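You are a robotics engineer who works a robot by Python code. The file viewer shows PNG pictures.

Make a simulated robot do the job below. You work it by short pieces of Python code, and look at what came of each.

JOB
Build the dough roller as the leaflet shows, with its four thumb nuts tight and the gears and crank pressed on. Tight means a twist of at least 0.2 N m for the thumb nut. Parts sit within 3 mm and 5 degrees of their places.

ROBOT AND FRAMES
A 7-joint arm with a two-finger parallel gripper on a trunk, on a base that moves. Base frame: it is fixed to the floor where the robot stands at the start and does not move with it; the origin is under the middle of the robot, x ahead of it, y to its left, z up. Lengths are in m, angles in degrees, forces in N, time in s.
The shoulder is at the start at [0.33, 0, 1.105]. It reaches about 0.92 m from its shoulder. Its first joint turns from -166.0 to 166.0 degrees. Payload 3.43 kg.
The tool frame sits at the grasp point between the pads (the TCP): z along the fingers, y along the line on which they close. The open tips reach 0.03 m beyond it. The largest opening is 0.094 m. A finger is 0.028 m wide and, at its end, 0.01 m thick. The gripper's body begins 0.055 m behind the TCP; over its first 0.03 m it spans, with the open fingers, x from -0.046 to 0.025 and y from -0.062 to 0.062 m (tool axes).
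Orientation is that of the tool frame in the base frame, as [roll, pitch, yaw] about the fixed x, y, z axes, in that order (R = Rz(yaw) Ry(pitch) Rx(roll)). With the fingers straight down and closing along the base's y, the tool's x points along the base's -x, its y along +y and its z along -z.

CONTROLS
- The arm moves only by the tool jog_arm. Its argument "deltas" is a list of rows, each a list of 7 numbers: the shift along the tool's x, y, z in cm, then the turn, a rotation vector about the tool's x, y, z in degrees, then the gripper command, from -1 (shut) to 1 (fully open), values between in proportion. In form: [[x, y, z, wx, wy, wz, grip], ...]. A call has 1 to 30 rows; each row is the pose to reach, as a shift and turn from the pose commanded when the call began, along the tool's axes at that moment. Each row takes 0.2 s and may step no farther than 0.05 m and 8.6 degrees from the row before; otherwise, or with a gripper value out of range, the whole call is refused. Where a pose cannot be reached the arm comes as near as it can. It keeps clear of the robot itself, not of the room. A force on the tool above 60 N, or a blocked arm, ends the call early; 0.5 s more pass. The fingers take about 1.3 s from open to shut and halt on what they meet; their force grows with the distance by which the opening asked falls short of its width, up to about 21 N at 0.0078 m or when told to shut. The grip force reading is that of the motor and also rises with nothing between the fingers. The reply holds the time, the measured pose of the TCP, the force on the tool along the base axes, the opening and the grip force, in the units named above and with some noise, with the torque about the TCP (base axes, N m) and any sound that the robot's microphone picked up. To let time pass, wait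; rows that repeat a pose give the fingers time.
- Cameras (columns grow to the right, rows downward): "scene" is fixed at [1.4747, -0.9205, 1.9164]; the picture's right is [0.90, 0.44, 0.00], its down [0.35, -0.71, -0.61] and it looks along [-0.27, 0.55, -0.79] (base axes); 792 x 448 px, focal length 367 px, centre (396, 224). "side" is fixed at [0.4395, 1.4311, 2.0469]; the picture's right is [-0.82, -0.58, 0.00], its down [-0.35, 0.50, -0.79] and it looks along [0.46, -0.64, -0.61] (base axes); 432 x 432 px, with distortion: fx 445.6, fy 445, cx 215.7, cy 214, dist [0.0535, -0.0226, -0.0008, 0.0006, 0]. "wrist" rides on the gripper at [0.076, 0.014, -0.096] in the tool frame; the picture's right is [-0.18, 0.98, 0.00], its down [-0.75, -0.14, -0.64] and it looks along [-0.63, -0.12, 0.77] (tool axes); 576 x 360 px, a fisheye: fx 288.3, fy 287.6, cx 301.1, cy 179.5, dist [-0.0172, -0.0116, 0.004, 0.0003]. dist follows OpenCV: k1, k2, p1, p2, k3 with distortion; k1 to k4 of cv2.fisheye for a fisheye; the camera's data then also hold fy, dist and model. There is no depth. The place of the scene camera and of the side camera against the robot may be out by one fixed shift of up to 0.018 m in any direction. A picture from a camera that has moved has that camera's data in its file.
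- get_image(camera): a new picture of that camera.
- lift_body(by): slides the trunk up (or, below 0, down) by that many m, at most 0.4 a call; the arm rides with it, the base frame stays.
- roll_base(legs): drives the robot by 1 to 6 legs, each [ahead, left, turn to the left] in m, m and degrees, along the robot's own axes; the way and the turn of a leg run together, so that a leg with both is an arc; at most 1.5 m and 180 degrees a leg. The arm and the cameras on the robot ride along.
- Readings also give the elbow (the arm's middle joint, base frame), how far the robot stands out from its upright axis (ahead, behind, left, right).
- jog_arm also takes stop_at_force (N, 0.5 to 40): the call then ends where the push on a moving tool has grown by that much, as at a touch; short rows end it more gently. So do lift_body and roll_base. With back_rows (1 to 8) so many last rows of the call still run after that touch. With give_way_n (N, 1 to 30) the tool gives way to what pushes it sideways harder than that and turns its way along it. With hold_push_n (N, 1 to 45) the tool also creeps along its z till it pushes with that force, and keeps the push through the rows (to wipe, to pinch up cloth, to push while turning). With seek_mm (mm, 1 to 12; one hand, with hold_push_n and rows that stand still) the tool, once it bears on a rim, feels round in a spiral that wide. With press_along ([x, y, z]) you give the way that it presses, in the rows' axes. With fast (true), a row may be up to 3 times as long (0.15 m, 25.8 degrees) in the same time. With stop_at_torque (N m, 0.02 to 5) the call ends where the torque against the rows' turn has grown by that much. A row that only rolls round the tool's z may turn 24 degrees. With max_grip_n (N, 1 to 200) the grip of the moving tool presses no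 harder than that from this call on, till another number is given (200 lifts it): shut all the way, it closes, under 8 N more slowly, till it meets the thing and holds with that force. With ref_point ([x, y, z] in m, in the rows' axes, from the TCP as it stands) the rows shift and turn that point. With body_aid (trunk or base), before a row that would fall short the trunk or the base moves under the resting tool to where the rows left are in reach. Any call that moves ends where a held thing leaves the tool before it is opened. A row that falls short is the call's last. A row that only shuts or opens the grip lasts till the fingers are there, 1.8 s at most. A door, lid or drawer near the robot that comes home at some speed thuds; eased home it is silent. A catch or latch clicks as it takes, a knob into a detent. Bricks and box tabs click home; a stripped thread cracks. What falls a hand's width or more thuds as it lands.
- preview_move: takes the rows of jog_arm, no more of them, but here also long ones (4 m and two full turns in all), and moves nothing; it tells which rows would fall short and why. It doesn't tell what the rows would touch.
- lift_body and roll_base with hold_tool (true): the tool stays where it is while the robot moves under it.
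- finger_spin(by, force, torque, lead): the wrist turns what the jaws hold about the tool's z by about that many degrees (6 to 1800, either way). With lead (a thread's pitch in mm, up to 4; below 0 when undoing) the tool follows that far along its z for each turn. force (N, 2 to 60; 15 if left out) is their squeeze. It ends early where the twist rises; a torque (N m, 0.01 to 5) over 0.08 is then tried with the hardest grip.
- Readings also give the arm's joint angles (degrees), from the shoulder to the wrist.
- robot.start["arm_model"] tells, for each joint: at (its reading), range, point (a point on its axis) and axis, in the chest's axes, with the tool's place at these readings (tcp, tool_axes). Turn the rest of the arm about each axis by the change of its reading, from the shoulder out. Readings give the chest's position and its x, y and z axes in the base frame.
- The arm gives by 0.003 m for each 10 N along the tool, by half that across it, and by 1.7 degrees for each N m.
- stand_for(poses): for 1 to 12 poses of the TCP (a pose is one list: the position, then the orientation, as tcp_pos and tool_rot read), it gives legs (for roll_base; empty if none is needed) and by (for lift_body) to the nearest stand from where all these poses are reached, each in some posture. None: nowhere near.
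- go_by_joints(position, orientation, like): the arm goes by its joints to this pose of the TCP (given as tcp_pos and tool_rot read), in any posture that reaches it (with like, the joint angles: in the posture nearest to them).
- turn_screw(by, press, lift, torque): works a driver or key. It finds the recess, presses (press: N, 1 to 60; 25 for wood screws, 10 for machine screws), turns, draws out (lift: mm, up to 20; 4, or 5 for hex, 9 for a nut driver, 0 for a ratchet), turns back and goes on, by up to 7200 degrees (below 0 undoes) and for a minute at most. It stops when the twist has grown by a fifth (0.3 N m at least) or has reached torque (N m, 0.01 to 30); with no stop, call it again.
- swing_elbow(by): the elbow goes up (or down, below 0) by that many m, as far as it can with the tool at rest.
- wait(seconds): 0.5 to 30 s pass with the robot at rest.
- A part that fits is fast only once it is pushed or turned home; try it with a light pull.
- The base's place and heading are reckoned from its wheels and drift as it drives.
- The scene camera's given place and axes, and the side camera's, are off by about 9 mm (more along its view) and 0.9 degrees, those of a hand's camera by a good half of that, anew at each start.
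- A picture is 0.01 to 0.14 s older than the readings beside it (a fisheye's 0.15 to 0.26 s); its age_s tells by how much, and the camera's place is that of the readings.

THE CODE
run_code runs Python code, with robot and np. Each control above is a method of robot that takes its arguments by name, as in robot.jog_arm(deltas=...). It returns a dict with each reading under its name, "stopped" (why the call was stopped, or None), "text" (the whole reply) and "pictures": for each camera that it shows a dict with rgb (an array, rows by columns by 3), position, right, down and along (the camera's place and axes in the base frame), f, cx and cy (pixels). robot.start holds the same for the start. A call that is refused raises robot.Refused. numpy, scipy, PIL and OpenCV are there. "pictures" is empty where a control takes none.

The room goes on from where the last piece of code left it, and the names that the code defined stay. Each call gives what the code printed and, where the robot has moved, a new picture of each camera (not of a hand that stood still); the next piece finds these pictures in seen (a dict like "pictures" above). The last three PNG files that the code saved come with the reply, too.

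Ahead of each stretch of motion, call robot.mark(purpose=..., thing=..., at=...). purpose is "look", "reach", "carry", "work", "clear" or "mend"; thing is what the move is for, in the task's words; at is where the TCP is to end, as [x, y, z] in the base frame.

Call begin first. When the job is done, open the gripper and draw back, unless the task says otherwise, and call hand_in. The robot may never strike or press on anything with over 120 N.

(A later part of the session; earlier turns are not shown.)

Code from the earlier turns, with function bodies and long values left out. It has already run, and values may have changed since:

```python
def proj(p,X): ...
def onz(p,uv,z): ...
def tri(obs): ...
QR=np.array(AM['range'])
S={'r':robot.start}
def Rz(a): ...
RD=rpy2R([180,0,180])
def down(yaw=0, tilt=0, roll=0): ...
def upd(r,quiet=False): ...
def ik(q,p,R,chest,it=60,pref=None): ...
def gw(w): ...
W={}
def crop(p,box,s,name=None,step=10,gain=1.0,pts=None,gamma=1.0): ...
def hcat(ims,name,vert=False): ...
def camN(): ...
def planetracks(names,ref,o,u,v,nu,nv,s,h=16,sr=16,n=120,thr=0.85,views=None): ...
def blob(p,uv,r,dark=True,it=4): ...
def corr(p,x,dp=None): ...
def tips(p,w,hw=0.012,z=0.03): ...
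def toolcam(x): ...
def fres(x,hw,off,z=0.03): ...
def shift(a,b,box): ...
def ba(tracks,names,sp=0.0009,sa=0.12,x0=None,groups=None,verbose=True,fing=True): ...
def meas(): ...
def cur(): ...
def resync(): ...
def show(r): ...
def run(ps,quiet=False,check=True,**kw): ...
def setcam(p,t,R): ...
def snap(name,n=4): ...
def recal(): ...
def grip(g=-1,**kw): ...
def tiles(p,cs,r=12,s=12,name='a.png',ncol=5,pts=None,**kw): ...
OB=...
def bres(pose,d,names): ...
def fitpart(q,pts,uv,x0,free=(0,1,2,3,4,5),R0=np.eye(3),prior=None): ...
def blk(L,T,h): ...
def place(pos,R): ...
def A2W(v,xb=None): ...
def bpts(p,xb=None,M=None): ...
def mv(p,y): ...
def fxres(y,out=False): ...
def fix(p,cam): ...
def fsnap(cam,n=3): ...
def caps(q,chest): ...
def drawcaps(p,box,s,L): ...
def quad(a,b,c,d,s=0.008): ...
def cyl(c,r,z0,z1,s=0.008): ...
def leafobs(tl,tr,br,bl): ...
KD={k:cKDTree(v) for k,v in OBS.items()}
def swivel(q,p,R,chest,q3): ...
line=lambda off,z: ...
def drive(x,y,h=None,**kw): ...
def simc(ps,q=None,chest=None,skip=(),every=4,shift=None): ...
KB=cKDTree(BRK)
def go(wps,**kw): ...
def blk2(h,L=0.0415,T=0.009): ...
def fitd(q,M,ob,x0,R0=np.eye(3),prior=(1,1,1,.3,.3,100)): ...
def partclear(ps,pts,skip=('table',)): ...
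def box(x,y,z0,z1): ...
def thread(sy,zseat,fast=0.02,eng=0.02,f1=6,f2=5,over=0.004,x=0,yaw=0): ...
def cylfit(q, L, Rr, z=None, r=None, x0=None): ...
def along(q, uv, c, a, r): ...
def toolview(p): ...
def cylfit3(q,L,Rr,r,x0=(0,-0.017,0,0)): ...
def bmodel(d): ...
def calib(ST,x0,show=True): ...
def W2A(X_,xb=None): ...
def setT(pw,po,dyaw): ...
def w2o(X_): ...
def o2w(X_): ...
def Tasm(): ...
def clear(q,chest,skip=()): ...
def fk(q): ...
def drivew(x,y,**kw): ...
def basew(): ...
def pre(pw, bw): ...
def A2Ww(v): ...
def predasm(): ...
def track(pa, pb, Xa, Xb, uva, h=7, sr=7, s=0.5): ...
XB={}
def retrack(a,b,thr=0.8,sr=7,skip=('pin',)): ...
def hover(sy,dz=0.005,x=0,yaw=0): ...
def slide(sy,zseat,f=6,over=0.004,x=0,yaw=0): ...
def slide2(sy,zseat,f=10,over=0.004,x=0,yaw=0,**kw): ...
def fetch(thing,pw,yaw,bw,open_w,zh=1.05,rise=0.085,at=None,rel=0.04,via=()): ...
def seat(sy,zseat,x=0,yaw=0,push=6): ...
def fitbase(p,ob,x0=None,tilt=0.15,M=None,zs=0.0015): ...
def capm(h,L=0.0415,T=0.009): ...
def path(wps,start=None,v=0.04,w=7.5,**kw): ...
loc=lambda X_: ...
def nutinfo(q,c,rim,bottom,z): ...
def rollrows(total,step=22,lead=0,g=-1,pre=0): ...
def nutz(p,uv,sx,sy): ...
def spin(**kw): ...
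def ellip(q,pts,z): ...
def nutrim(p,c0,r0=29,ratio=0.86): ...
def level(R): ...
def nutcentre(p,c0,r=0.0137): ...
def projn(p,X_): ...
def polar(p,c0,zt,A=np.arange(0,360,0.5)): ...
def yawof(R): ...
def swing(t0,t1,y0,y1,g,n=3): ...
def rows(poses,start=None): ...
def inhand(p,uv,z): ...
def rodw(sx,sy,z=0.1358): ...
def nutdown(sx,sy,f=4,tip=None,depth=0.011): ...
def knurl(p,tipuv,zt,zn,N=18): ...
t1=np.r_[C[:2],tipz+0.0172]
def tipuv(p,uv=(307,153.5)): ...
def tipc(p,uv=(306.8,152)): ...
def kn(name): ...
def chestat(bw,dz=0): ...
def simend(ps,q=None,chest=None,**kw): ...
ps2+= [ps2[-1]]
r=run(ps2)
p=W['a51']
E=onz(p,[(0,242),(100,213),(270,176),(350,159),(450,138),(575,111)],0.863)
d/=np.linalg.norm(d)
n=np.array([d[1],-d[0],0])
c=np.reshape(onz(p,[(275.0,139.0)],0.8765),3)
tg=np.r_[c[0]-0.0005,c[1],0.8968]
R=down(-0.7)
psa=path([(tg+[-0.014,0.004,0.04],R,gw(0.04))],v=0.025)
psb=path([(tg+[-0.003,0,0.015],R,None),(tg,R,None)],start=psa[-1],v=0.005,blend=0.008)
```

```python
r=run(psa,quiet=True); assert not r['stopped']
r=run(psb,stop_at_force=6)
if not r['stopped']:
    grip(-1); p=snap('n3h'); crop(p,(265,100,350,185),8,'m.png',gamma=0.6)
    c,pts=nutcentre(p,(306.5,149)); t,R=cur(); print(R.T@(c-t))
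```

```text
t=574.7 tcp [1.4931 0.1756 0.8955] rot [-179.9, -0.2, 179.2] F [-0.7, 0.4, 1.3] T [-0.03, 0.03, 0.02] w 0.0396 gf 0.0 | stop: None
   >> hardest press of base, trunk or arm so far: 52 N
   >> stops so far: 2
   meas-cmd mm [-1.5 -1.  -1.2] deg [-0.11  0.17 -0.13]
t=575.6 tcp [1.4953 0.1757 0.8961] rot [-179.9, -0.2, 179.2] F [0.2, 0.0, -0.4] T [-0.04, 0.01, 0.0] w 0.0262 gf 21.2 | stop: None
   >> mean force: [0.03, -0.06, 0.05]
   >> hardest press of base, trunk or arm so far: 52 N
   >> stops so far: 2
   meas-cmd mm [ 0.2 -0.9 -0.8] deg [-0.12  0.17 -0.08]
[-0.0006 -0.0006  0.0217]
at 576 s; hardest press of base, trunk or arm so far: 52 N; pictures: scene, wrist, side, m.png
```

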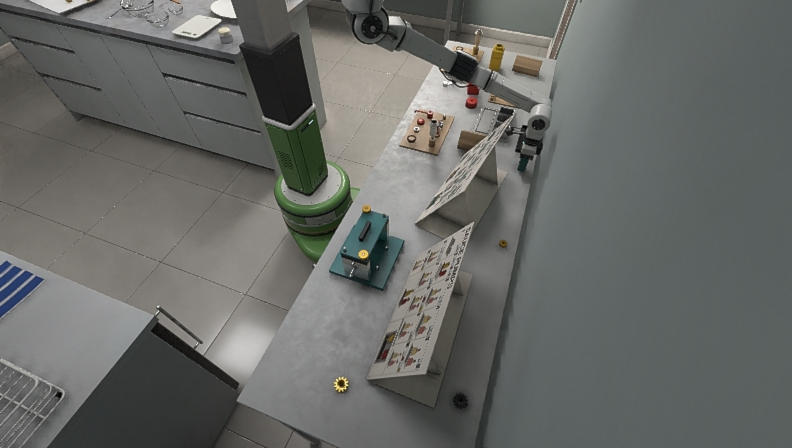

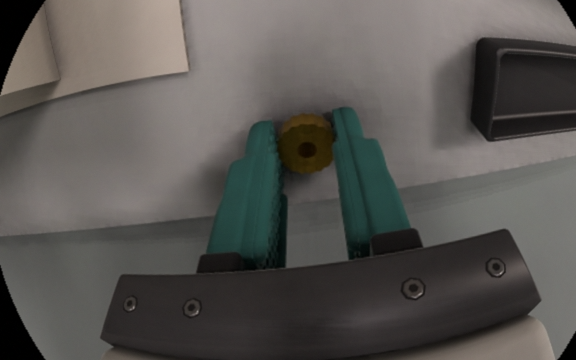

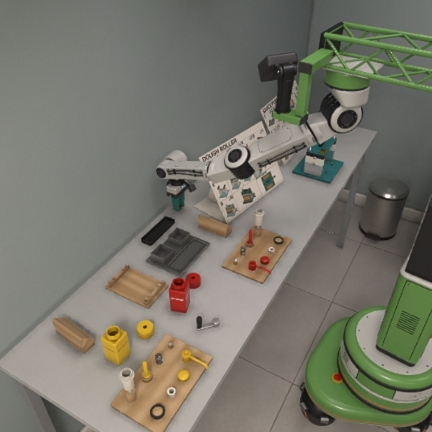

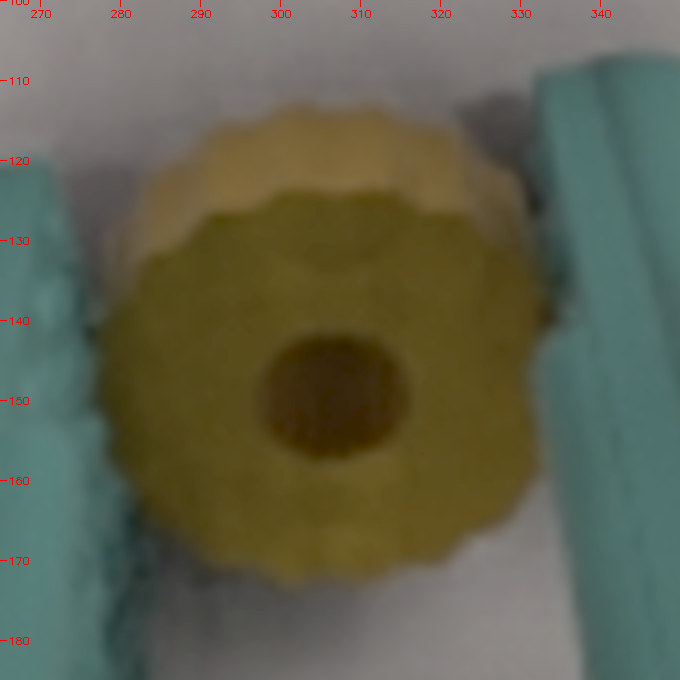

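```python
T_=S['T'][2]; bw=(0.478,-0.078); tgt=rodw(1,1)+[0,0,0.06]
t,R=cur()
ps=path([(t+[-0.005,0.002,0.03],None,None),(w2o([1.42,0.305,0.99]),down(T_),None),(w2o([1.33,0.335,1.03]),down(T_-3),None),(w2o([1.19,0.31,1.065]),down(T_),None),(pre(tgt,bw),down(5+T_),None)],v=0.045,w=8,blend=0.03)
print(len(ps),basew()); simc(ps,every=2,skip=('table',)); print(robot.preview_move(deltas=rows(ps))['text'][:200])
```

```text
19 [0.5644 0.093  0.    ]
0 [1.49  0.178 0.922] [-47.  59.  75.  45. -58. -78.  -3.] e0.000 [1.18 0.23 1.22] (0.014, 'box', 'wall')
2 [1.451 0.21  0.989] [-60.  62.  79.  65. -60. -87.  -3.] e0.000 [1.13 0.29 1.23] (0.037, 'flange', 'dough')
4 [1.379 0.242 1.026] [-75.  63.  84.  83. -62. -92.  -4.] e0.000 [1.06 0.34 1.23] (0.038, 'body', 'dough')
6 [1.295 0.242 1.049] [-88.  64.  89. 102. -64. -96. -11.] e0.000 [0.99 0.37 1.24] (0.052, 'upper', 'bracket')
8 [1.229 0.216 1.065] [-96.  65.  94. 116. -66. -97. -20.] e0.000 [0.95 0.39 1.24] (0.054, 'upper', 'bracket')
10 [1.225 0.129 1.068] [-86.  65.  96. 123. -65. -99. -38.] e0.000 [1.   0.37 1.24] (0.05, 'upper', 'bracket')
12 [1.222 0.041 1.07 ] [ -72.   64.   96.  125.  -65. -100.  -55.] e0.000 [1.08 0.34 1.23] (0.056, 'upper', 'bracket')
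14 [ 1.219 -0.047  1.073] [ -55.   63.   95.  123.  -65. -100.  -71.] e0.000 [1.15 0.27 1.23] (0.068, 'upper', 'bracket')
16 [ 1.216 -0.135  1.075] [ -38.   64.   92.  117.  -66. -100.  -83.] e0.000 [1.21 0.19 1.24] (0.08, 'box', 'dough')
18 [ 1.214 -0.184  1.076] [-29.  66.  91. 112. -68. -98. -88.] e0.000 [1.24 0.14 1.25] (0.075, 'box', 'dough')
worst (0.014, 'box', 'wall')
every row is in reach
at 576 s; hardest press of base, trunk or arm so far: 52 N; pictures: scene, wrist, side
```

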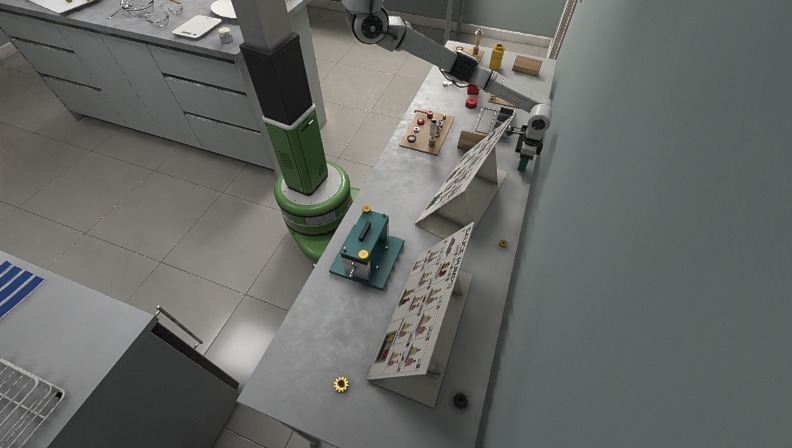

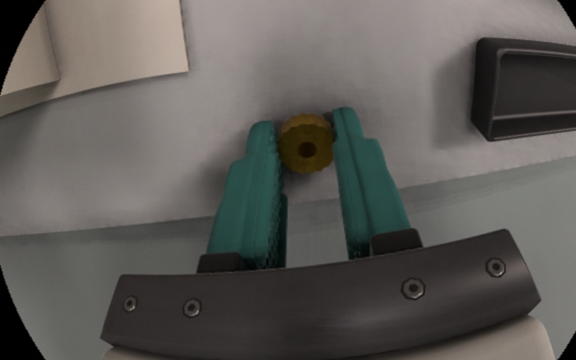

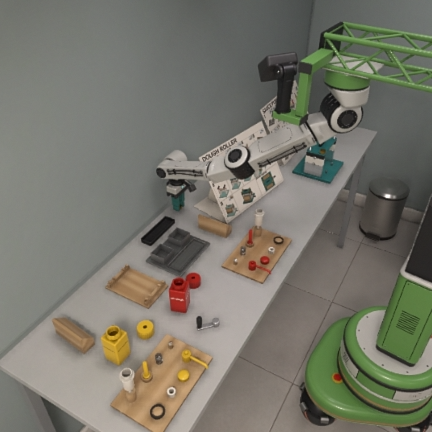

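```python
robot.mark(purpose='carry',thing='thumb nut',at=list(w2o(rodw(1,1))+[0,0,0.025]))
r=run(ps)
if r['stopped']: raise RuntimeError(r['stopped'])
drivew(*bw); upd(robot.wait(seconds=0.5),True); predasm()
p=snap('a52'); b=bpts(p)
ks=[k for k in b if k.startswith(('tip','cor'))]
crop(p,(0,0,576,360),2.5,'a.png',step=50,pts=[b[k] for k in ks],gamma=0.8)
print({k:b[k].round(1) for k in ks})
```

```text
t=580.1 tcp [ 1.2134 -0.1852  1.0747] rot [180.0, -0.1, 179.1] F [-0.3, -0.3, -0.2] T [-0.02, -0.03, 0.01] w 0.026 gf 20.7 | stop: None
   >> hardest press of base, trunk or arm so far: 52 N
   >> stops so far: 2
   meas-cmd mm [-0.6 -1.9 -1.2] deg [0.   0.04 0.  ]
t=581.9 tcp [ 1.1103 -0.3449  1.0749] rot [180.0, -0.1, 179.0] F [-0.4, 0.7, -0.4] T [-0.01, 0.02, 0.01] w 0.026 gf 20.9 | stop: None
   >> hardest press of base, trunk or arm so far: 52 N
   >> stops so far: 2
{'tipnl': array([281.8,   9. ]), 'cornl': array([295. , -68.2]), 'tipnr': array([61.6, 94.5]), 'cornr': array([113.6,  -2.7]), 'tipfl': array([304.5, 112.2]), 'corfl': array([328.8, 104.7]), 'tipfr': array([ 97.5, 160.9]), 'corfr': array([169.5, 137.6])}
at 582 s; hardest press of base, trunk or arm so far: 52 N; pictures: scene, wrist, side, a.png
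```

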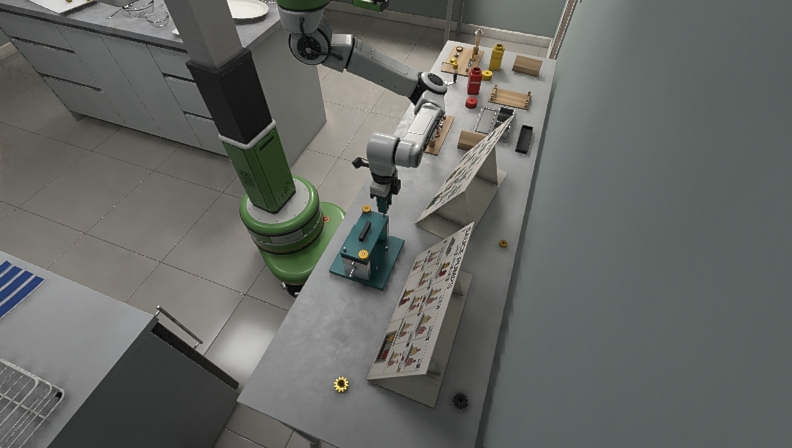

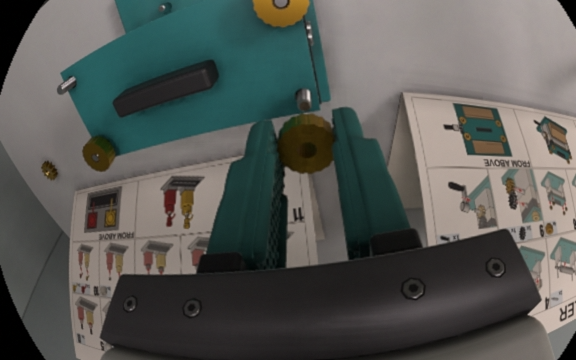

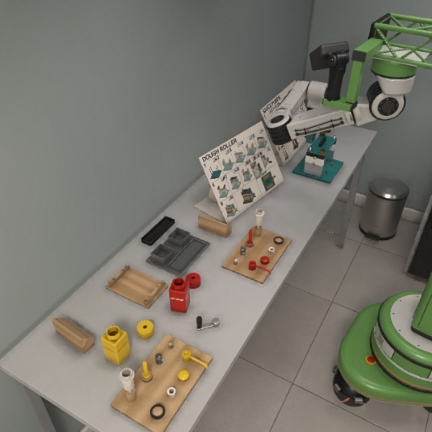

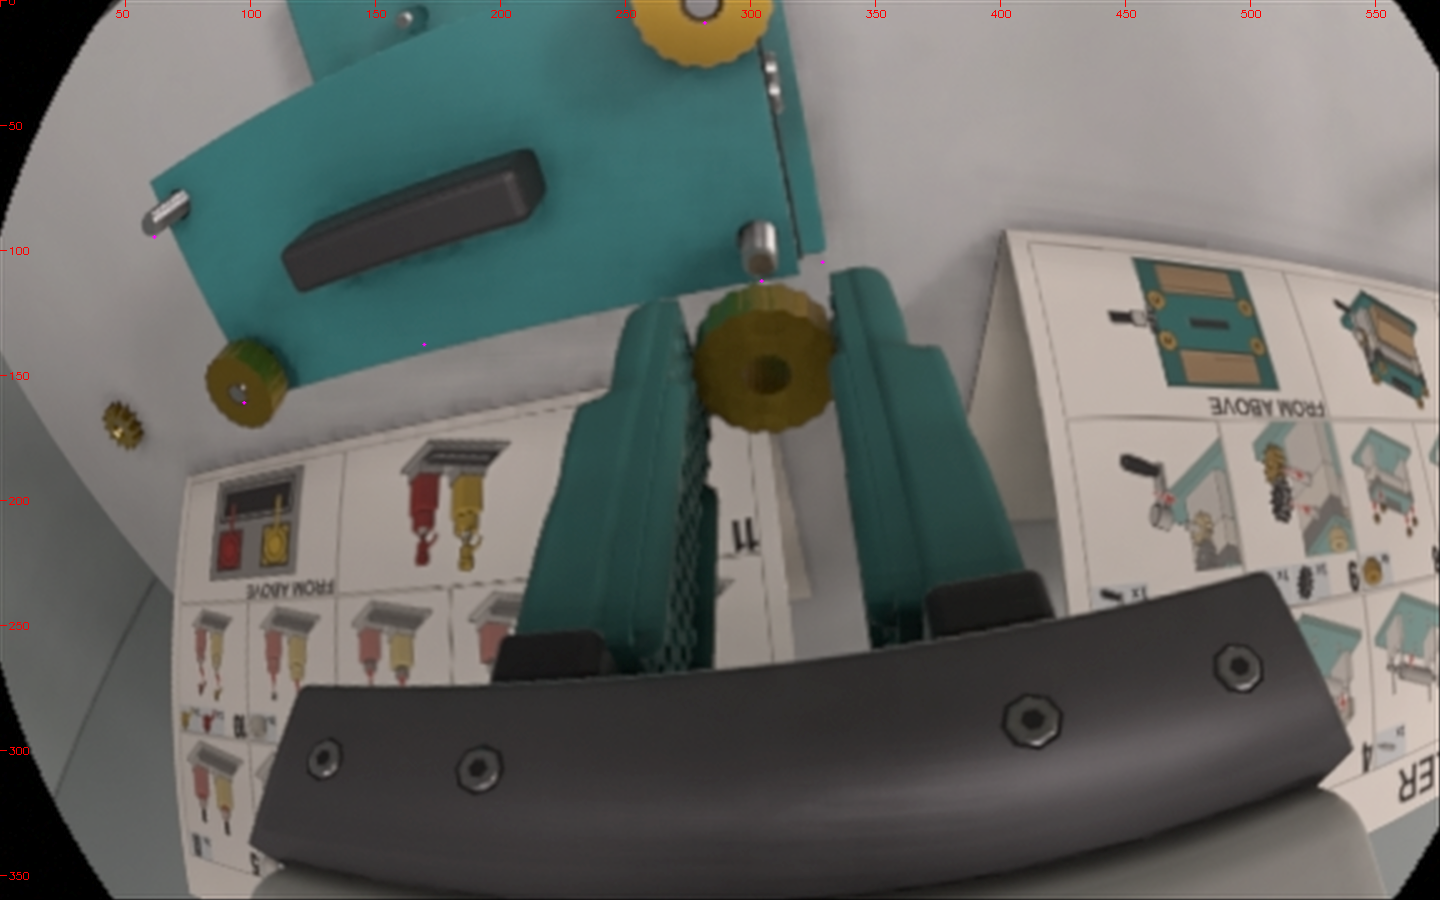

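```python
p=W['a52']
hcat([crop(p,(289,85,319,115),12,step=5,gamma=0.8),crop(p,(266,-8,296,22),12,step=5,gamma=0.8),crop(p,(50,72,80,102),12,step=5,gamma=0.8),crop(p,(80,140,110,170),12,step=5,gamma=0.7),crop(p,(314,88,344,118),12,step=5,gamma=0.8)],'b.png')
c,pts=nutcentre(p,(306.5,149)); t,R=cur(); print(R.T@(c-t))
crop(p,(270,108,345,182),8,'c.png',pts=pts,gamma=0.6)
```

```text
[-0.0002 -0.0006  0.0211]
at 582 s; hardest press of base, trunk or arm so far: 52 N; pictures: b.png, c.png
```

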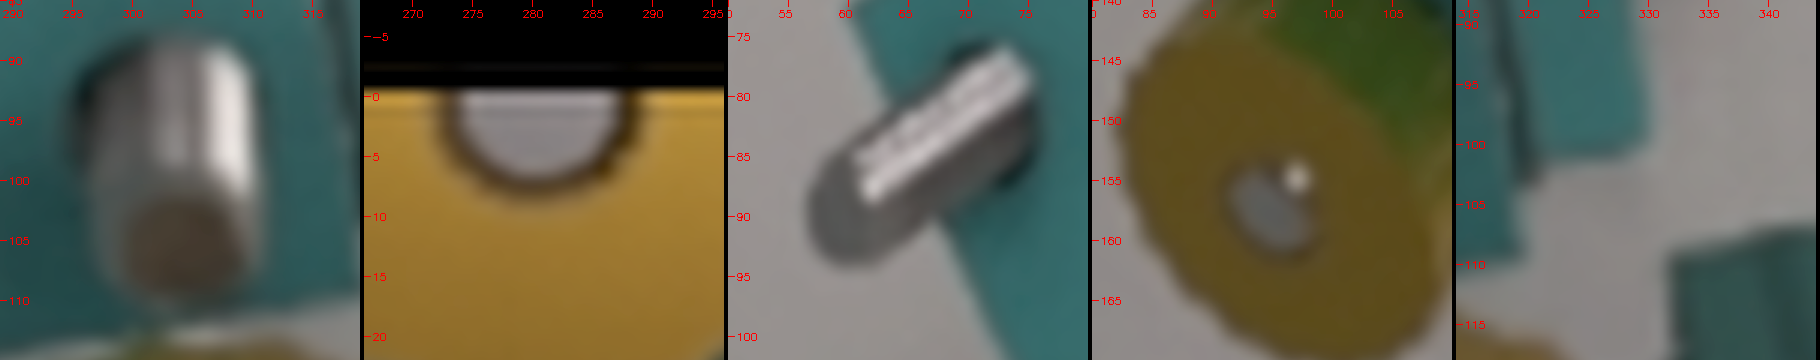

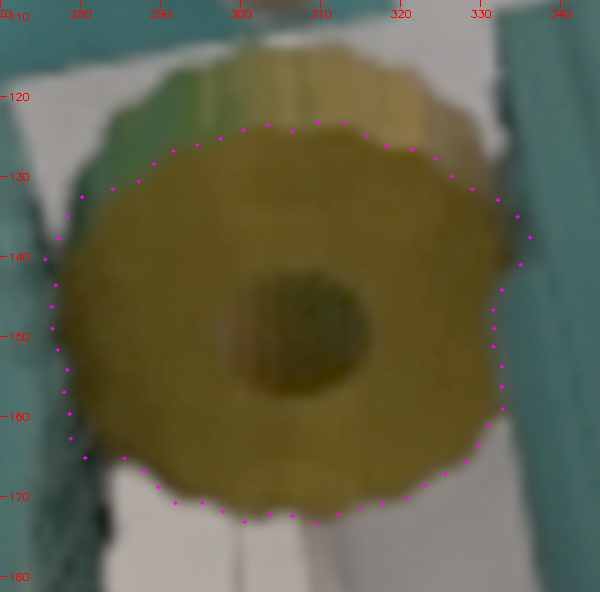

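```python
p=W['a52']
ob={'tipfl':(304.3,105.7),'tipnl':(280.4,0.3),'tipnr':(59.7,90.2),'tipfr':(94.7,158.0),'corfl':(330.2,101)}
xb,_=fitbase(p,ob,tilt=0.15); S['asm']=xb; XB['a52']=xb; OB['a52']=ob; Tasm()
h=inhand(p,(306.5,149.7),0.021); tipz=A2W([.03,.08,.1358])[2]; tip=np.reshape(onz(p,[ob['tipfl']],tipz),3); print(h, A2W([.03,.08,.1358]), tip)
S['held']=(np.array([h[0],h[1],0.035]),RD)
def nutdown(tip,f=7,depth=0.011):
    h,_=S['held']; R=down(yawof(cur()[1])); t1=tip-R@h; print('corr',(t1-cur()[0])*1000); S['t1']=t1
    ps=path([(t1+[0,0,0.010],R,None),(t1+[0,0,0.002],R,None)],v=0.005,blend=0); ps+=path([(t1-[0,0,depth],R,None)],start=ps[-1],v=0.0022)
    r=run(ps,stop_at_force=f); print('nut bottom vs tip mm',(meas()[0]-t1)*1000)
nutdown(tip)
p=snap('a53'); crop(p,(265,100,350,185),7,'d.png',gamma=0.6); c,pts=nutcentre(p,(306.5,149)); t,R=cur(); print(R.T@(c-t), W2A(c))
```

```text
base [ 1.075  -0.4232  0.8813  0.1726 -0.0736 -0.6331] rms 0.31 max 0.55
[-0.0004 -0.0002  0.021 ] [ 1.1057 -0.344   1.0174] [ 1.1057 -0.3441  1.0174]
corr [ -5.1029   0.6665 -22.2773]
t=585.6 tcp [ 1.1043 -0.3463  1.0432] rot [-179.8, 0.0, 178.8] F [2.0, -2.4, 1.0] T [-0.09, -0.03, 0.0] w 0.026 gf 20.9 | stop: None
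   >> hardest press of base, trunk or arm so far: 52 N
   >> stops so far: 2
   meas-cmd mm [-0.8 -2.2  1.3] deg [-0.2  -0.03 -0.12]
nut bottom vs tip mm [-0.807  -2.1532 -9.6789]
[-0.0006 -0.0006  0.0215] [0.0303 0.0795 0.1383]
at 586 s; hardest press of base, trunk or arm so far: 52 N; pictures: scene, wrist, side, d.png
```

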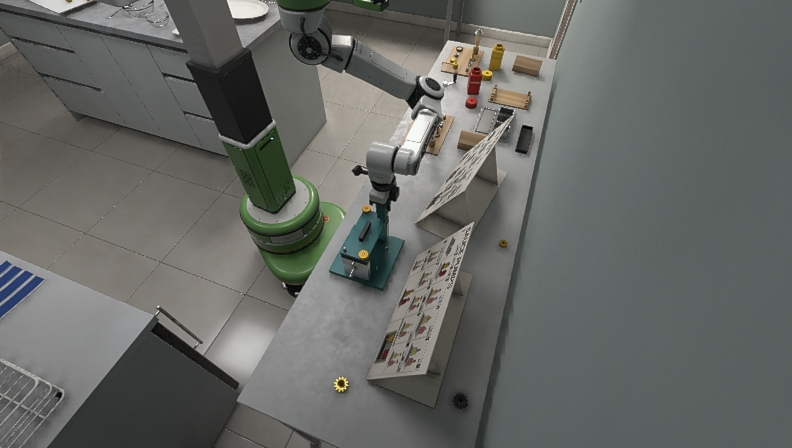

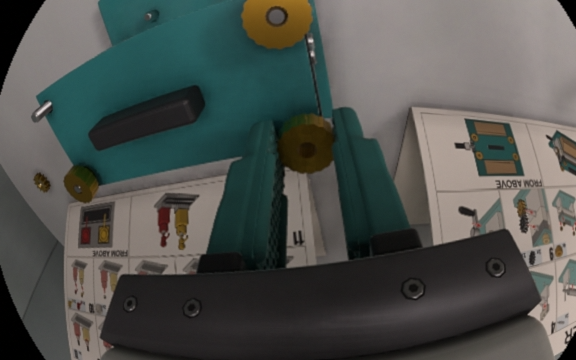

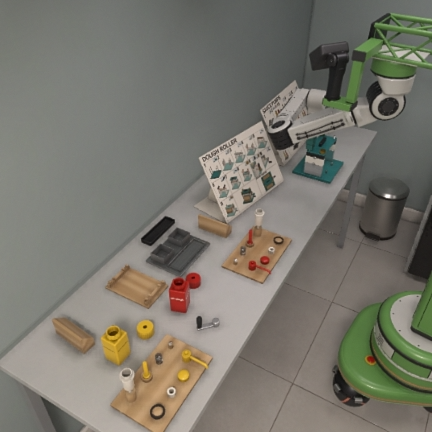

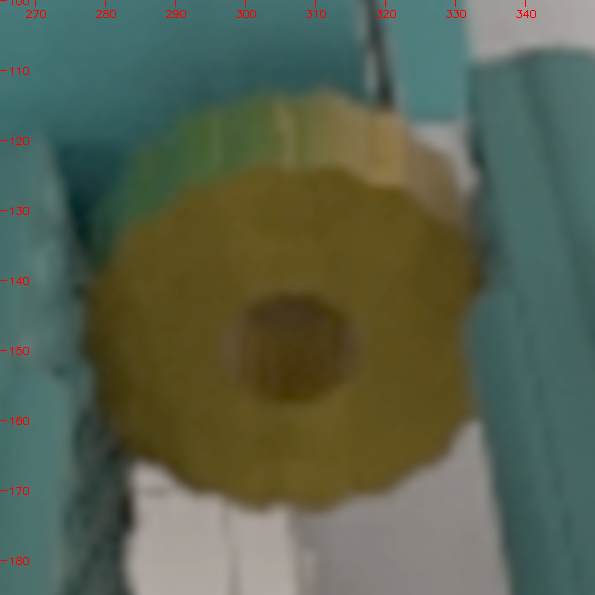

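```python
resync(); t,R=cur(); R=down(yawof(R))
robot.mark(purpose='work',thing='thumb nut',at=list(t-[0,0,0.009]))
r=go([(np.r_[t[:2]+[0.0003,0.0003],1.0385],R,None)],v=0.0012,blend=0,stop_at_force=6)
p=snap('a54'); crop(p,(265,100,350,185),7,'e.png',gamma=0.6); c,pts=nutcentre(p,(306.5,149)); t,R=cur(); print(R.T@(c-t), W2A(c))
```

```text
t=587.3 tcp [ 1.1051 -0.3456  1.0396] rot [-179.7, 0.0, 178.8] F [1.2, -3.4, -2.1] T [-0.1, -0.06, 0.01] w 0.026 gf 21.0 | stop: stopped in row 5: the force on the tool changed by as much as was asked; the commanded pose now lies on the row's line, as far along as the tool got
   >> hardest press of base, trunk or arm so far: 52 N
   >> stops so far: 2
   >> stopped in row 5: the force on the tool changed by as much as was asked; the commanded pose now lies on the row's line, as far along as the tool got
   meas-cmd mm [-0.5 -0.4  1. ] deg [-0.29  0.01  0.02]
   (resynced)
[-0.0007 -0.0006  0.0215] [0.0294 0.0771 0.1364]
at 587 s; hardest press of base, trunk or arm so far: 52 N; pictures: scene, wrist, side, e.png
```

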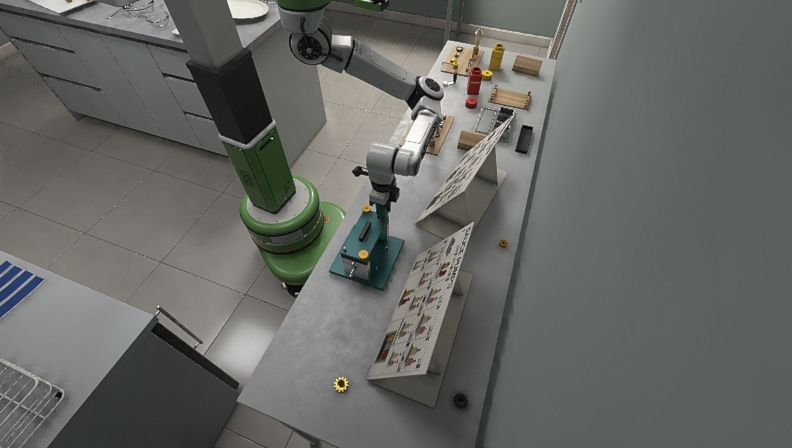

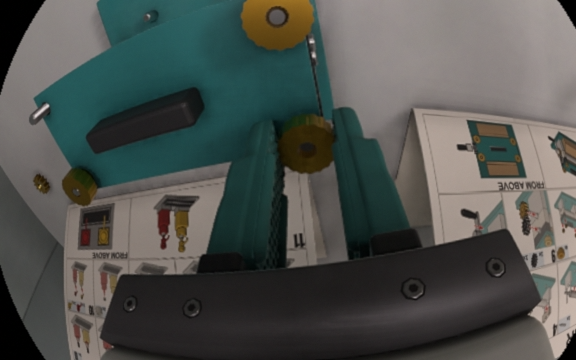

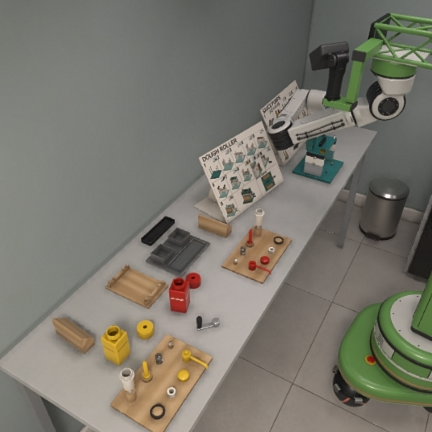

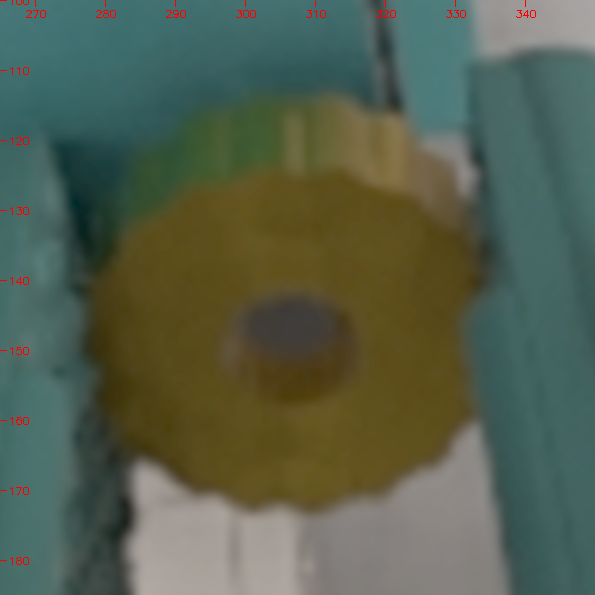

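```python
r=spin(by=1500,force=21,torque=0.25,lead=1.25)
p=snap('a55'); crop(p,(240,90,380,200),6,'f.png',gamma=0.7); c,pts=nutcentre(p,(306.5,150)); t,R=cur(); print(R.T@(c-t), W2A(c), tipc(p),r['joint angles'])
```

```text
t=645.4 tcp [ 1.1052 -0.3457  1.0361] rot [-179.9, -0.2, -71.4] F [0.5, 0.4, 0.3] T [0.01, 0.0, -0.01] w 0.041 gf 0.0 | stop: None
   >> mean force: [0.6, 0.1, -0.11]
   >> hardest press of base, trunk or arm so far: 52 N
   >> stops so far: 2
   >> fingers rolled: 1150.0
   >> strokes: 7
[-0.0003 -0.0002  0.0214] [0.0301 0.0783 0.1333] [306.8    149.5185] [-27.6, 70.8, 100.5, 110.3, -68.2, -87.2, 159.8]
at 645 s; hardest press of base, trunk or arm so far: 52 N; pictures: scene, wrist, side, f.png
```

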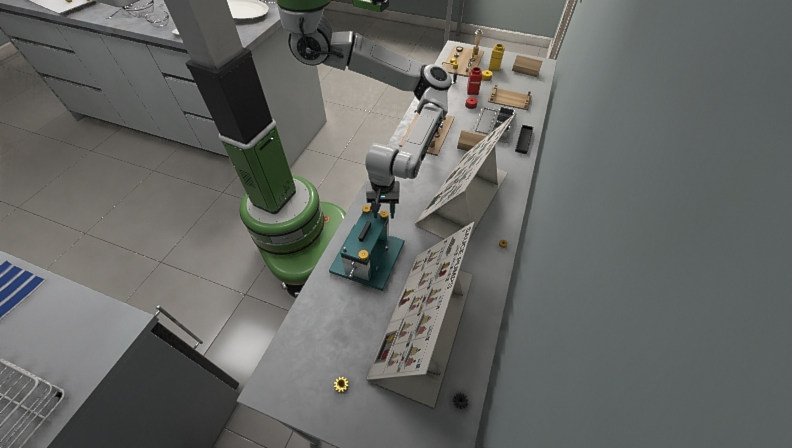

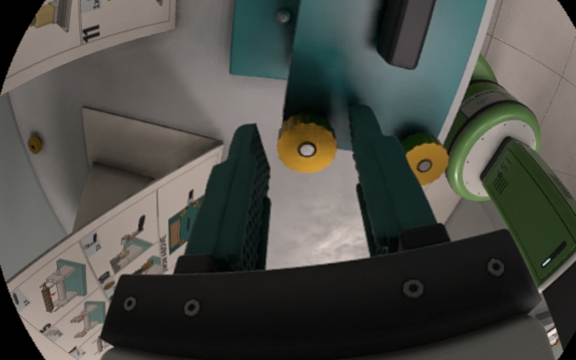

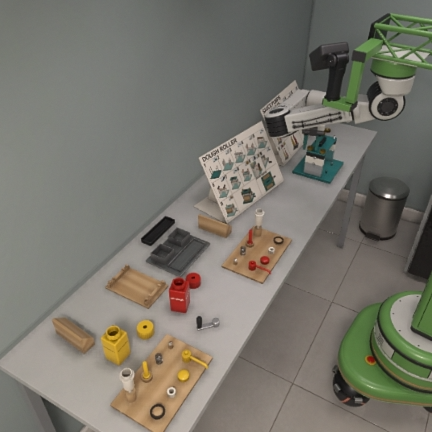

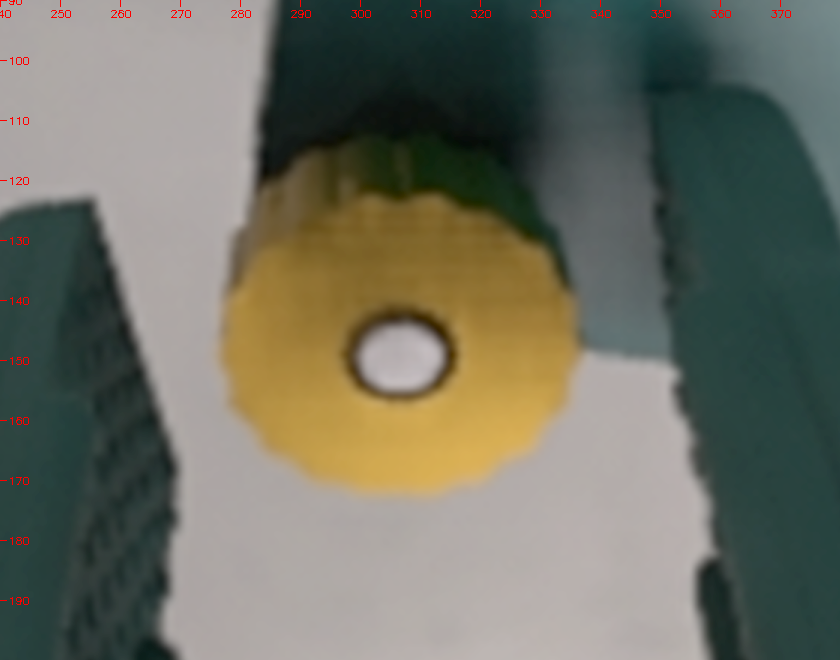

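```python
def tighten(name,back=120,total=110,goal=0.29):
    global t1,tipz
    p=W[name]; c,pts=nutcentre(p,(306.5,150)); t,R=cur(); tipz=c[2]+0.0008
    C=np.reshape(onz(p,[tipc(p)],tipz),3); t1=np.r_[C[:2],tipz+0.0172]; y=yawof(R); print('t1',t1)
    robot.mark(purpose='work',thing='thumb nut',at=list(t1))
    n=max(2,int(np.ceil(back/8.2)))
    r=run([(t+(t1-t)*min(1,2*(i+1)/n),down(y+back*(i+1)/n),gw(0.036)) for i in range(n)],quiet=True); assert not r['stopped']
    r=grip(-1,quiet=True); b=r['torque'][2]; print('baseline',r['torque'],r['gripper_width'])
    R=cur()[1]
    r=run([(t1,R@Rz(a),-1) for a in np.arange(5,total+1,5)],stop_at_torque=float(np.clip(goal-b,0.2,0.38))); print('turned',(y+back-yawof(cur()[1]))%360)
    return r
r=tighten('a55')
p=snap('a56'); kn('a55'); kn('a56')
```

```text
t1 [ 1.1057 -0.346   1.0329]
baseline [0.0, 0.03, 0.05] 0.0258
t=652.7 tcp [ 1.1048 -0.3463  1.0328] rot [-179.7, 0.2, 16.4] F [-0.7, 0.4, -0.1] T [0.06, -0.01, -0.1] w 0.0256 gf 20.9 | stop: stopped in row 7: the torque grew by the amount asked; the commanded pose is now the measured one
   >> hardest press of base, trunk or arm so far: 52 N
   >> stops so far: 2
   >> stopped in row 7: the torque grew by the amount asked; the commanded pose is now the measured one
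   meas-cmd mm [-0.1 -0.4 -0.2] deg [ 0.27  0.11 77.82]
   (resynced)
turned 32.18096877618888
a55 [306.8 149.5] [108.6, 13.92, 0.151, 6.9]
a56 [306.6 153.9] [-163.6, 14.05, 0.212, -4.0]
at 653 s; hardest press of base, trunk or arm so far: 52 N; pictures: scene, wrist, side
```

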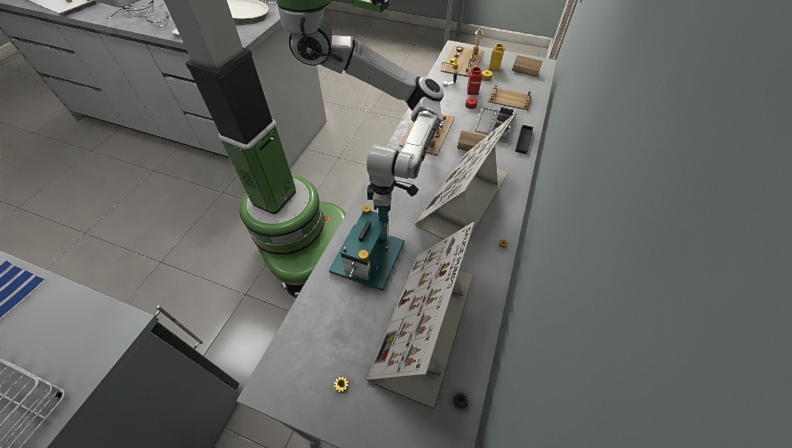

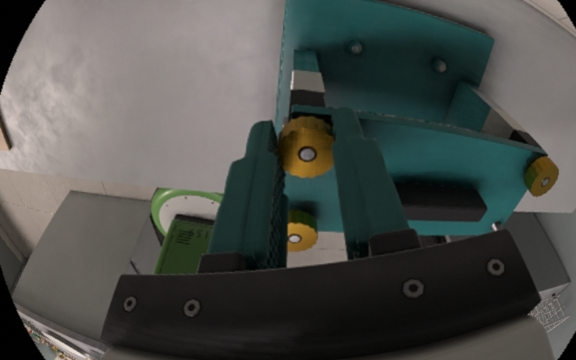

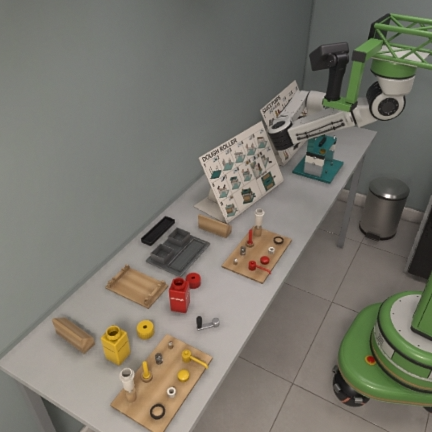

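```python
def finish(tag,n=12,goal=0.26,step=6):
    for i in range(n):
        t,R=cur(); R=down(yawof(R))
        r=run([(t1,R@Rz(step),-1)],quiet=True); print(r['time'],r['tool_rot'],r['torque'],r['gripper_width'],r['contact_force'],end=' ')
        snap(tag+'_%d'%i,n=2); kn(tag+'_%d'%i)
        if r['torque'][2]>=goal or r['joint angles'][6]>160: break
    print(r['joint angles'],[l for l in r['text'].split('\n') if 'sound' in l or 'heard' in l]); return r
r=finish('a57')
```

```text
653.2 [-179.8, 0.3, 11.5] [0.0, -0.02, 0.28] 0.0256 [-0.6, -0.8, -0.3] a57_0 [306.8 154.1] [-168.6, 14.04, 0.206, 9.7]
[-29.4, 63.3, 95.3, 110.2, -63.4, -94.6, 80.9] []
at 653 s; hardest press of base, trunk or arm so far: 52 N; pictures: scene, wrist, side
```

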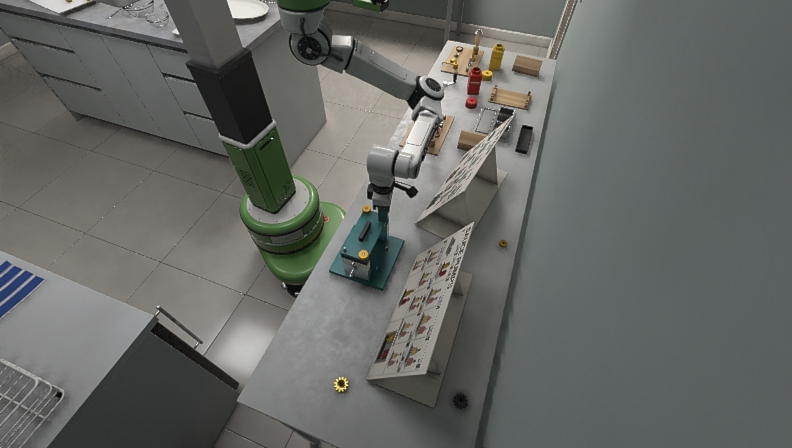

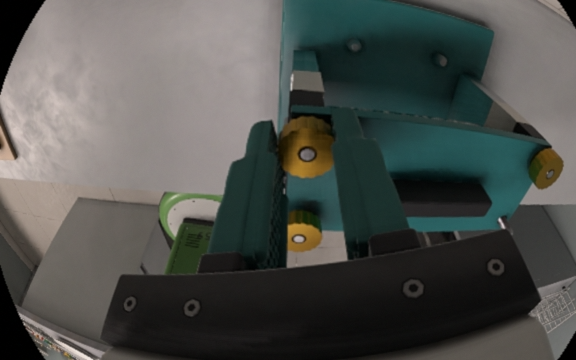

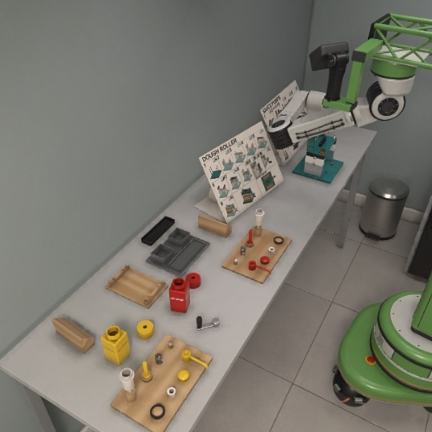

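```python
T_=S['T'][2]; n4=np.array([1.497,-0.123,0.8965]); Rn=down(5.4+T_)
q0=np.array([-43.,58,75,38,-59,-73,0])
for bw in ((0.57,-0.3),(0.60,-0.3),(0.60,-0.36),(0.60,-0.22),(0.62,-0.28)):
    ch=chestat(bw); q,e,ea,pts=ik(q0,w2o(n4),Rn,ch)
    for q3 in (75,90,105,120):
        try:
            qq=swivel(q,w2o(n4),Rn,ch,q3); qq=qq[0] if isinstance(qq,tuple) else qq
            print(bw,np.round(qq),(fk(qq)[2][3]+ch).round(2),clear(qq,ch,skip=('table',)))
        except Exception as ex: print(bw,q3,ex)
```

```text
(0.57, -0.3) [-35.  62.  75.  23. -65. -70.   5.] [ 1.18 -0.22  1.23] [(-0.019, 'fore', 'dough'), (0.012, 'box', 'wall'), (0.018, 'wrist', 'wall')]
(0.57, -0.3) [-35.  64.  90.  22. -80. -66.   4.] [ 1.18 -0.22  1.24] [(-0.012, 'fore', 'dough'), (0.012, 'box', 'wall'), (0.018, 'wrist', 'wall')]
(0.57, -0.3) [-35.  67. 105.  22. -95. -63.   4.] [ 1.19 -0.22  1.25] [(-0.004, 'fore', 'dough'), (0.012, 'box', 'wall'), (0.018, 'wrist', 'wall')]
(0.57, -0.3) [ -34.   70.  120.   23. -110.  -60.    5.] [ 1.19 -0.22  1.25] [(0.003, 'fore', 'dough'), (0.012, 'box', 'wall'), (0.018, 'wrist', 'wall')]
(0.6, -0.3) [-45.  58.  75.  40. -58. -75.  -2.] [ 1.17 -0.18  1.21] [(-0.03, 'fore', 'dough'), (0.012, 'box', 'wall'), (0.016, 'wrist', 'wall')]
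(0.6, -0.3) [-45.  63.  90.  39. -72. -69.  -4.] [ 1.18 -0.17  1.23] [(-0.016, 'fore', 'dough'), (0.012, 'box', 'wall'), (0.014, 'wrist', 'wall')]
(0.6, -0.3) [-44.  68. 105.  39. -87. -64.  -5.] [ 1.19 -0.17  1.25] [(-0.002, 'fore', 'dough'), (0.012, 'box', 'wall'), (0.013, 'wrist', 'wall')]
(0.6, -0.3) [ -42.   73.  120.   39. -102.  -58.   -4.] [ 1.2  -0.17  1.27] [(0.011, 'fore', 'dough'), (0.012, 'box', 'wall'), (0.013, 'wrist', 'wall')]
(0.6, -0.36) [-45.  60.  75.  29. -63. -71.   8.] [ 1.18 -0.23  1.22] [(-0.023, 'fore', 'dough'), (0.012, 'box', 'wall'), (0.017, 'wrist', 'wall')]
(0.6, -0.36) [-44.  64.  90.  28. -77. -67.   7.] [ 1.18 -0.23  1.24] [(-0.014, 'fore', 'dough'), (0.012, 'box', 'wall'), (0.017, 'wrist', 'wall')]
(0.6, -0.36) [-44.  67. 105.  27. -92. -63.   7.] [ 1.19 -0.23  1.25] [(-0.005, 'fore', 'dough'), (0.012, 'box', 'wall'), (0.017, 'wrist', 'wall')]
(0.6, -0.36) [ -43.   71.  120.   28. -108.  -59.    8.] [ 1.19 -0.23  1.26] [(0.004, 'fore', 'dough'), (0.012, 'box', 'wall'), (0.017, 'wrist', 'wall')]
(0.6, -0.22) [-42.  55.  75.  49. -54. -77. -13.] [ 1.18 -0.12  1.19] [(-0.034, 'fore', 'dough'), (0.004, 'wrist', 'wall'), (0.01, 'fore', 'wall')]
(0.6, -0.22) [-42.  61.  90.  47. -68. -71. -16.] [ 1.2  -0.11  1.22] [(-0.017, 'fore', 'dough'), (0.001, 'wrist', 'wall'), (0.007, 'fore', 'wall')]
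(0.6, -0.22) [-41.  68. 105.  47. -83. -64. -17.] [ 1.21 -0.11  1.25] [(-0.001, 'wrist', 'wall'), (0.002, 'fore', 'dough'), (0.005, 'fore', 'wall')]
(0.6, -0.22) [-38.  73. 120.  47. -98. -57. -17.] [ 1.23 -0.11  1.28] [(-0.0, 'wrist', 'wall'), (0.006, 'fore', 'wall'), (0.012, 'box', 'wall')]
(0.62, -0.28) [-50.  54.  75.  51. -53. -78.  -7.] [ 1.17 -0.15  1.19] [(-0.032, 'fore', 'dough'), (0.01, 'wrist', 'wall'), (0.012, 'box', 'wall')]
(0.62, -0.28) [-50.  61.  90.  50. -67. -72. -10.] [ 1.19 -0.14  1.22] [(-0.019, 'fore', 'dough'), (0.007, 'wrist', 'wall'), (0.012, 'box', 'wall')]
(0.62, -0.28) [-48.  68. 105.  49. -82. -64. -12.] [ 1.2  -0.13  1.25] [(-0.0, 'fore', 'dough'), (0.005, 'wrist', 'wall'), (0.011, 'fore', 'wall')]
(0.62, -0.28) [-45.  74. 120.  49. -97. -57. -12.] [ 1.22 -0.14  1.28] [(0.005, 'wrist', 'wall'), (0.011, 'fore', 'wall'), (0.012, 'box', 'wall')]
at 653 s; hardest press of base, trunk or arm so far: 52 N; pictures: none, as the robot has not moved
```

```python
res=[]
for bx in (0.60,0.63,0.66):
  for by in (-0.34,-0.30,-0.26,-0.22):
    ch=chestat((bx,by)); q,e,ea,pts=ik(q0,w2o(n4),Rn,ch)
    for q3 in (120,135,146):
        qq,er=swivel(q,w2o(n4),Rn,ch,q3)
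        out=[]
        for nm,a,b,r in caps(qq,ch):
            X_=a+(b-a)*np.linspace(0,1,14)[:,None]
            if nm=='fore': out.append(('fore-d',round(float(KD['dough'].query(o2w(X_))[0].min()-r),3)))
            if nm=='wrist': out.append(('wr-wall',round(float(KD['wall'].query(o2w(X_))[0].min()-r),3)))
            if nm=='upper': out.append(('brk',round(float(KB.query((X_-ch)@Rz(S['r']['robot x, y, heading'][2]))[0].min()-0.055),3)))
        print((bx,by),np.round(qq).astype(int),'%.3f'%er,(fk(qq)[2][3]+ch).round(2),out)
print(QR)
```

```text
(0.6, -0.34) [ -43   72  120   32 -106  -59    3] 0.000 [ 1.2  -0.21  1.26] [('brk', 0.065), ('fore-d', 0.007), ('wr-wall', 0.018)]
(0.6, -0.34) [ -41   75  135   34 -122  -54    5] 0.000 [ 1.21 -0.21  1.28] [('brk', 0.06), ('fore-d', 0.016), ('wr-wall', 0.018)]
(0.6, -0.34) [ -39   78  146   36 -135  -50    7] 0.000 [ 1.21 -0.22  1.29] [('brk', 0.057), ('fore-d', 0.023), ('wr-wall', 0.017)]
(0.6, -0.3) [ -42   73  120   39 -102  -58   -4] 0.000 [ 1.2  -0.17  1.27] [('brk', 0.064), ('fore-d', 0.011), ('wr-wall', 0.013)]
(0.6, -0.3) [ -39   77  135   40 -119  -52   -3] 0.000 [ 1.22 -0.18  1.29] [('brk', 0.058), ('fore-d', 0.023), ('wr-wall', 0.016)]
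(0.6, -0.3) [ -37   80  146   42 -132  -48    0] 0.000 [ 1.22 -0.18  1.3 ] [('brk', 0.055), ('fore-d', 0.031), ('wr-wall', 0.018)]
(0.6, -0.26) [ -41   73  120   43 -100  -57  -11] 0.000 [ 1.21 -0.14  1.27] [('brk', 0.065), ('fore-d', 0.016), ('wr-wall', 0.006)]
(0.6, -0.26) [ -37   78  135   45 -117  -51   -9] 0.000 [ 1.23 -0.15  1.3 ] [('brk', 0.059), ('fore-d', 0.03), ('wr-wall', 0.008)]
(0.6, -0.26) [ -34   81  146   46 -130  -46   -6] 0.000 [ 1.24 -0.16  1.31] [('brk', 0.058), ('fore-d', 0.038), ('wr-wall', 0.011)]
(0.6, -0.22) [-38  73 120  47 -98 -57 -17] 0.000 [ 1.23 -0.11  1.28] [('brk', 0.068), ('fore-d', 0.021), ('wr-wall', -0.0)]
(0.6, -0.22) [ -35   79  135   48 -115  -50  -15] 0.000 [ 1.24 -0.12  1.3 ] [('brk', 0.064), ('fore-d', 0.036), ('wr-wall', 0.002)]
(0.6, -0.22) [ -31   82  146   49 -128  -45  -12] 0.000 [ 1.25 -0.13  1.32] [('brk', 0.063), ('fore-d', 0.045), ('wr-wall', 0.005)]
(0.63, -0.34) [-50  73 120  45 -99 -57  -4] 0.000 [ 1.21 -0.18  1.27] [('brk', 0.051), ('fore-d', 0.012), ('wr-wall', 0.014)]
(0.63, -0.34) [ -46   78  135   46 -116  -50   -2] 0.000 [ 1.22 -0.18  1.3 ] [('brk', 0.041), ('fore-d', 0.026), ('wr-wall', 0.017)]
(0.63, -0.34) [ -43   82  146   47 -129  -45    1] 0.000 [ 1.23 -0.19  1.32] [('brk', 0.037), ('fore-d', 0.035), ('wr-wall', 0.018)]
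(0.63, -0.3) [-48  74 120  50 -97 -57 -11] 0.000 [ 1.22 -0.14  1.28] [('brk', 0.051), ('fore-d', 0.017), ('wr-wall', 0.006)]
(0.63, -0.3) [ -44   79  135   51 -113  -49   -9] 0.000 [ 1.23 -0.15  1.31] [('brk', 0.041), ('fore-d', 0.034), ('wr-wall', 0.009)]
(0.63, -0.3) [ -41   83  146   52 -126  -44   -6] 0.000 [ 1.25 -0.16  1.32] [('brk', 0.038), ('fore-d', 0.043), ('wr-wall', 0.012)]
(0.63, -0.26) [-46  74 120  54 -94 -57 -17] 0.000 [ 1.23 -0.11  1.28] [('brk', 0.053), ('fore-d', 0.022), ('wr-wall', -0.001)]
(0.63, -0.26) [ -42   80  135   55 -111  -48  -15] 0.000 [ 1.25 -0.12  1.31] [('brk', 0.044), ('fore-d', 0.041), ('wr-wall', 0.001)]
(0.63, -0.26) [ -38   84  146   56 -124  -42  -12] 0.000 [ 1.26 -0.14  1.33] [('brk', 0.042), ('fore-d', 0.051), ('wr-wall', 0.005)]
(0.63, -0.22) [-43  74 120  57 -93 -57 -23] 0.000 [ 1.24 -0.09  1.28] [('brk', 0.057), ('fore-d', 0.027), ('wr-wall', -0.007)]
(0.63, -0.22) [ -39   81  135   57 -109  -48  -22] 0.000 [ 1.26 -0.1   1.31] [('brk', 0.049), ('fore-d', 0.047), ('wr-wall', -0.005)]
(0.63, -0.22) [ -35   85  146   58 -123  -41  -18] 0.000 [ 1.27 -0.12  1.33] [('brk', 0.049), ('fore-d', 0.058), ('wr-wall', -0.002)]
(0.66, -0.34) [-55  74 120  54 -94 -57  -9] 0.000 [ 1.22 -0.15  1.28] [('brk', 0.043), ('fore-d', 0.016), ('wr-wall', 0.008)]
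(0.66, -0.34) [ -51   80  135   55 -111  -48   -7] 0.000 [ 1.24 -0.16  1.31] [('brk', 0.029), ('fore-d', 0.035), ('wr-wall', 0.01)]
(0.66, -0.34) [ -47   84  146   57 -124  -42   -4] 0.000 [ 1.25 -0.17  1.33] [('brk', 0.023), ('fore-d', 0.045), ('wr-wall', 0.014)]
(0.66, -0.3) [-53  74 120  59 -91 -57 -16] 0.000 [ 1.23 -0.12  1.28] [('brk', 0.044), ('fore-d', 0.021), ('wr-wall', 0.001)]
(0.66, -0.3) [ -48   81  135   60 -108  -47  -14] 0.000 [ 1.25 -0.13  1.32] [('brk', 0.029), ('fore-d', 0.042), ('wr-wall', 0.002)]
(0.66, -0.3) [ -44   85  146   61 -121  -41  -11] 0.000 [ 1.27 -0.15  1.34] [('brk', 0.024), ('fore-d', 0.053), ('wr-wall', 0.006)]
(0.66, -0.26) [-51  75 120  62 -89 -57 -23] 0.000 [ 1.24 -0.09  1.28] [('brk', 0.045), ('fore-d', 0.026), ('wr-wall', -0.006)]
(0.66, -0.26) [ -46   82  135   63 -105  -47  -21] 0.000 [ 1.27 -0.11  1.32] [('brk', 0.032), ('fore-d', 0.05), ('wr-wall', -0.005)]
(0.66, -0.26) [ -41   86  146   64 -119  -39  -18] 0.000 [ 1.28 -0.12  1.34] [('brk', 0.029), ('fore-d', 0.062), ('wr-wall', -0.001)]
(0.66, -0.22) [-48  75 120  65 -88 -57 -29] 0.000 [ 1.26 -0.07  1.28] [('brk', 0.049), ('fore-d', 0.032), ('wr-wall', -0.012)]
(0.66, -0.22) [ -42   82  135   65 -104  -46  -28] 0.000 [ 1.28 -0.08  1.32] [('brk', 0.037), ('fore-d', 0.057), ('wr-wall', -0.011)]
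(0.66, -0.22) [ -37   87  146   66 -117  -39  -24] 0.000 [ 1.3  -0.1   1.35] [('brk', 0.037), ('fore-d', 0.07), ('wr-wall', -0.008)]
[[-164.  164.]
 [ -66.  124.]
 [-147.  147.]
 [   2.  147.]
 [-164.  164.]
 [-115.  115.]
 [-172.  172.]]
at 653 s; hardest press of base, trunk or arm so far: 52 N; pictures: none, as the robot has not moved
```

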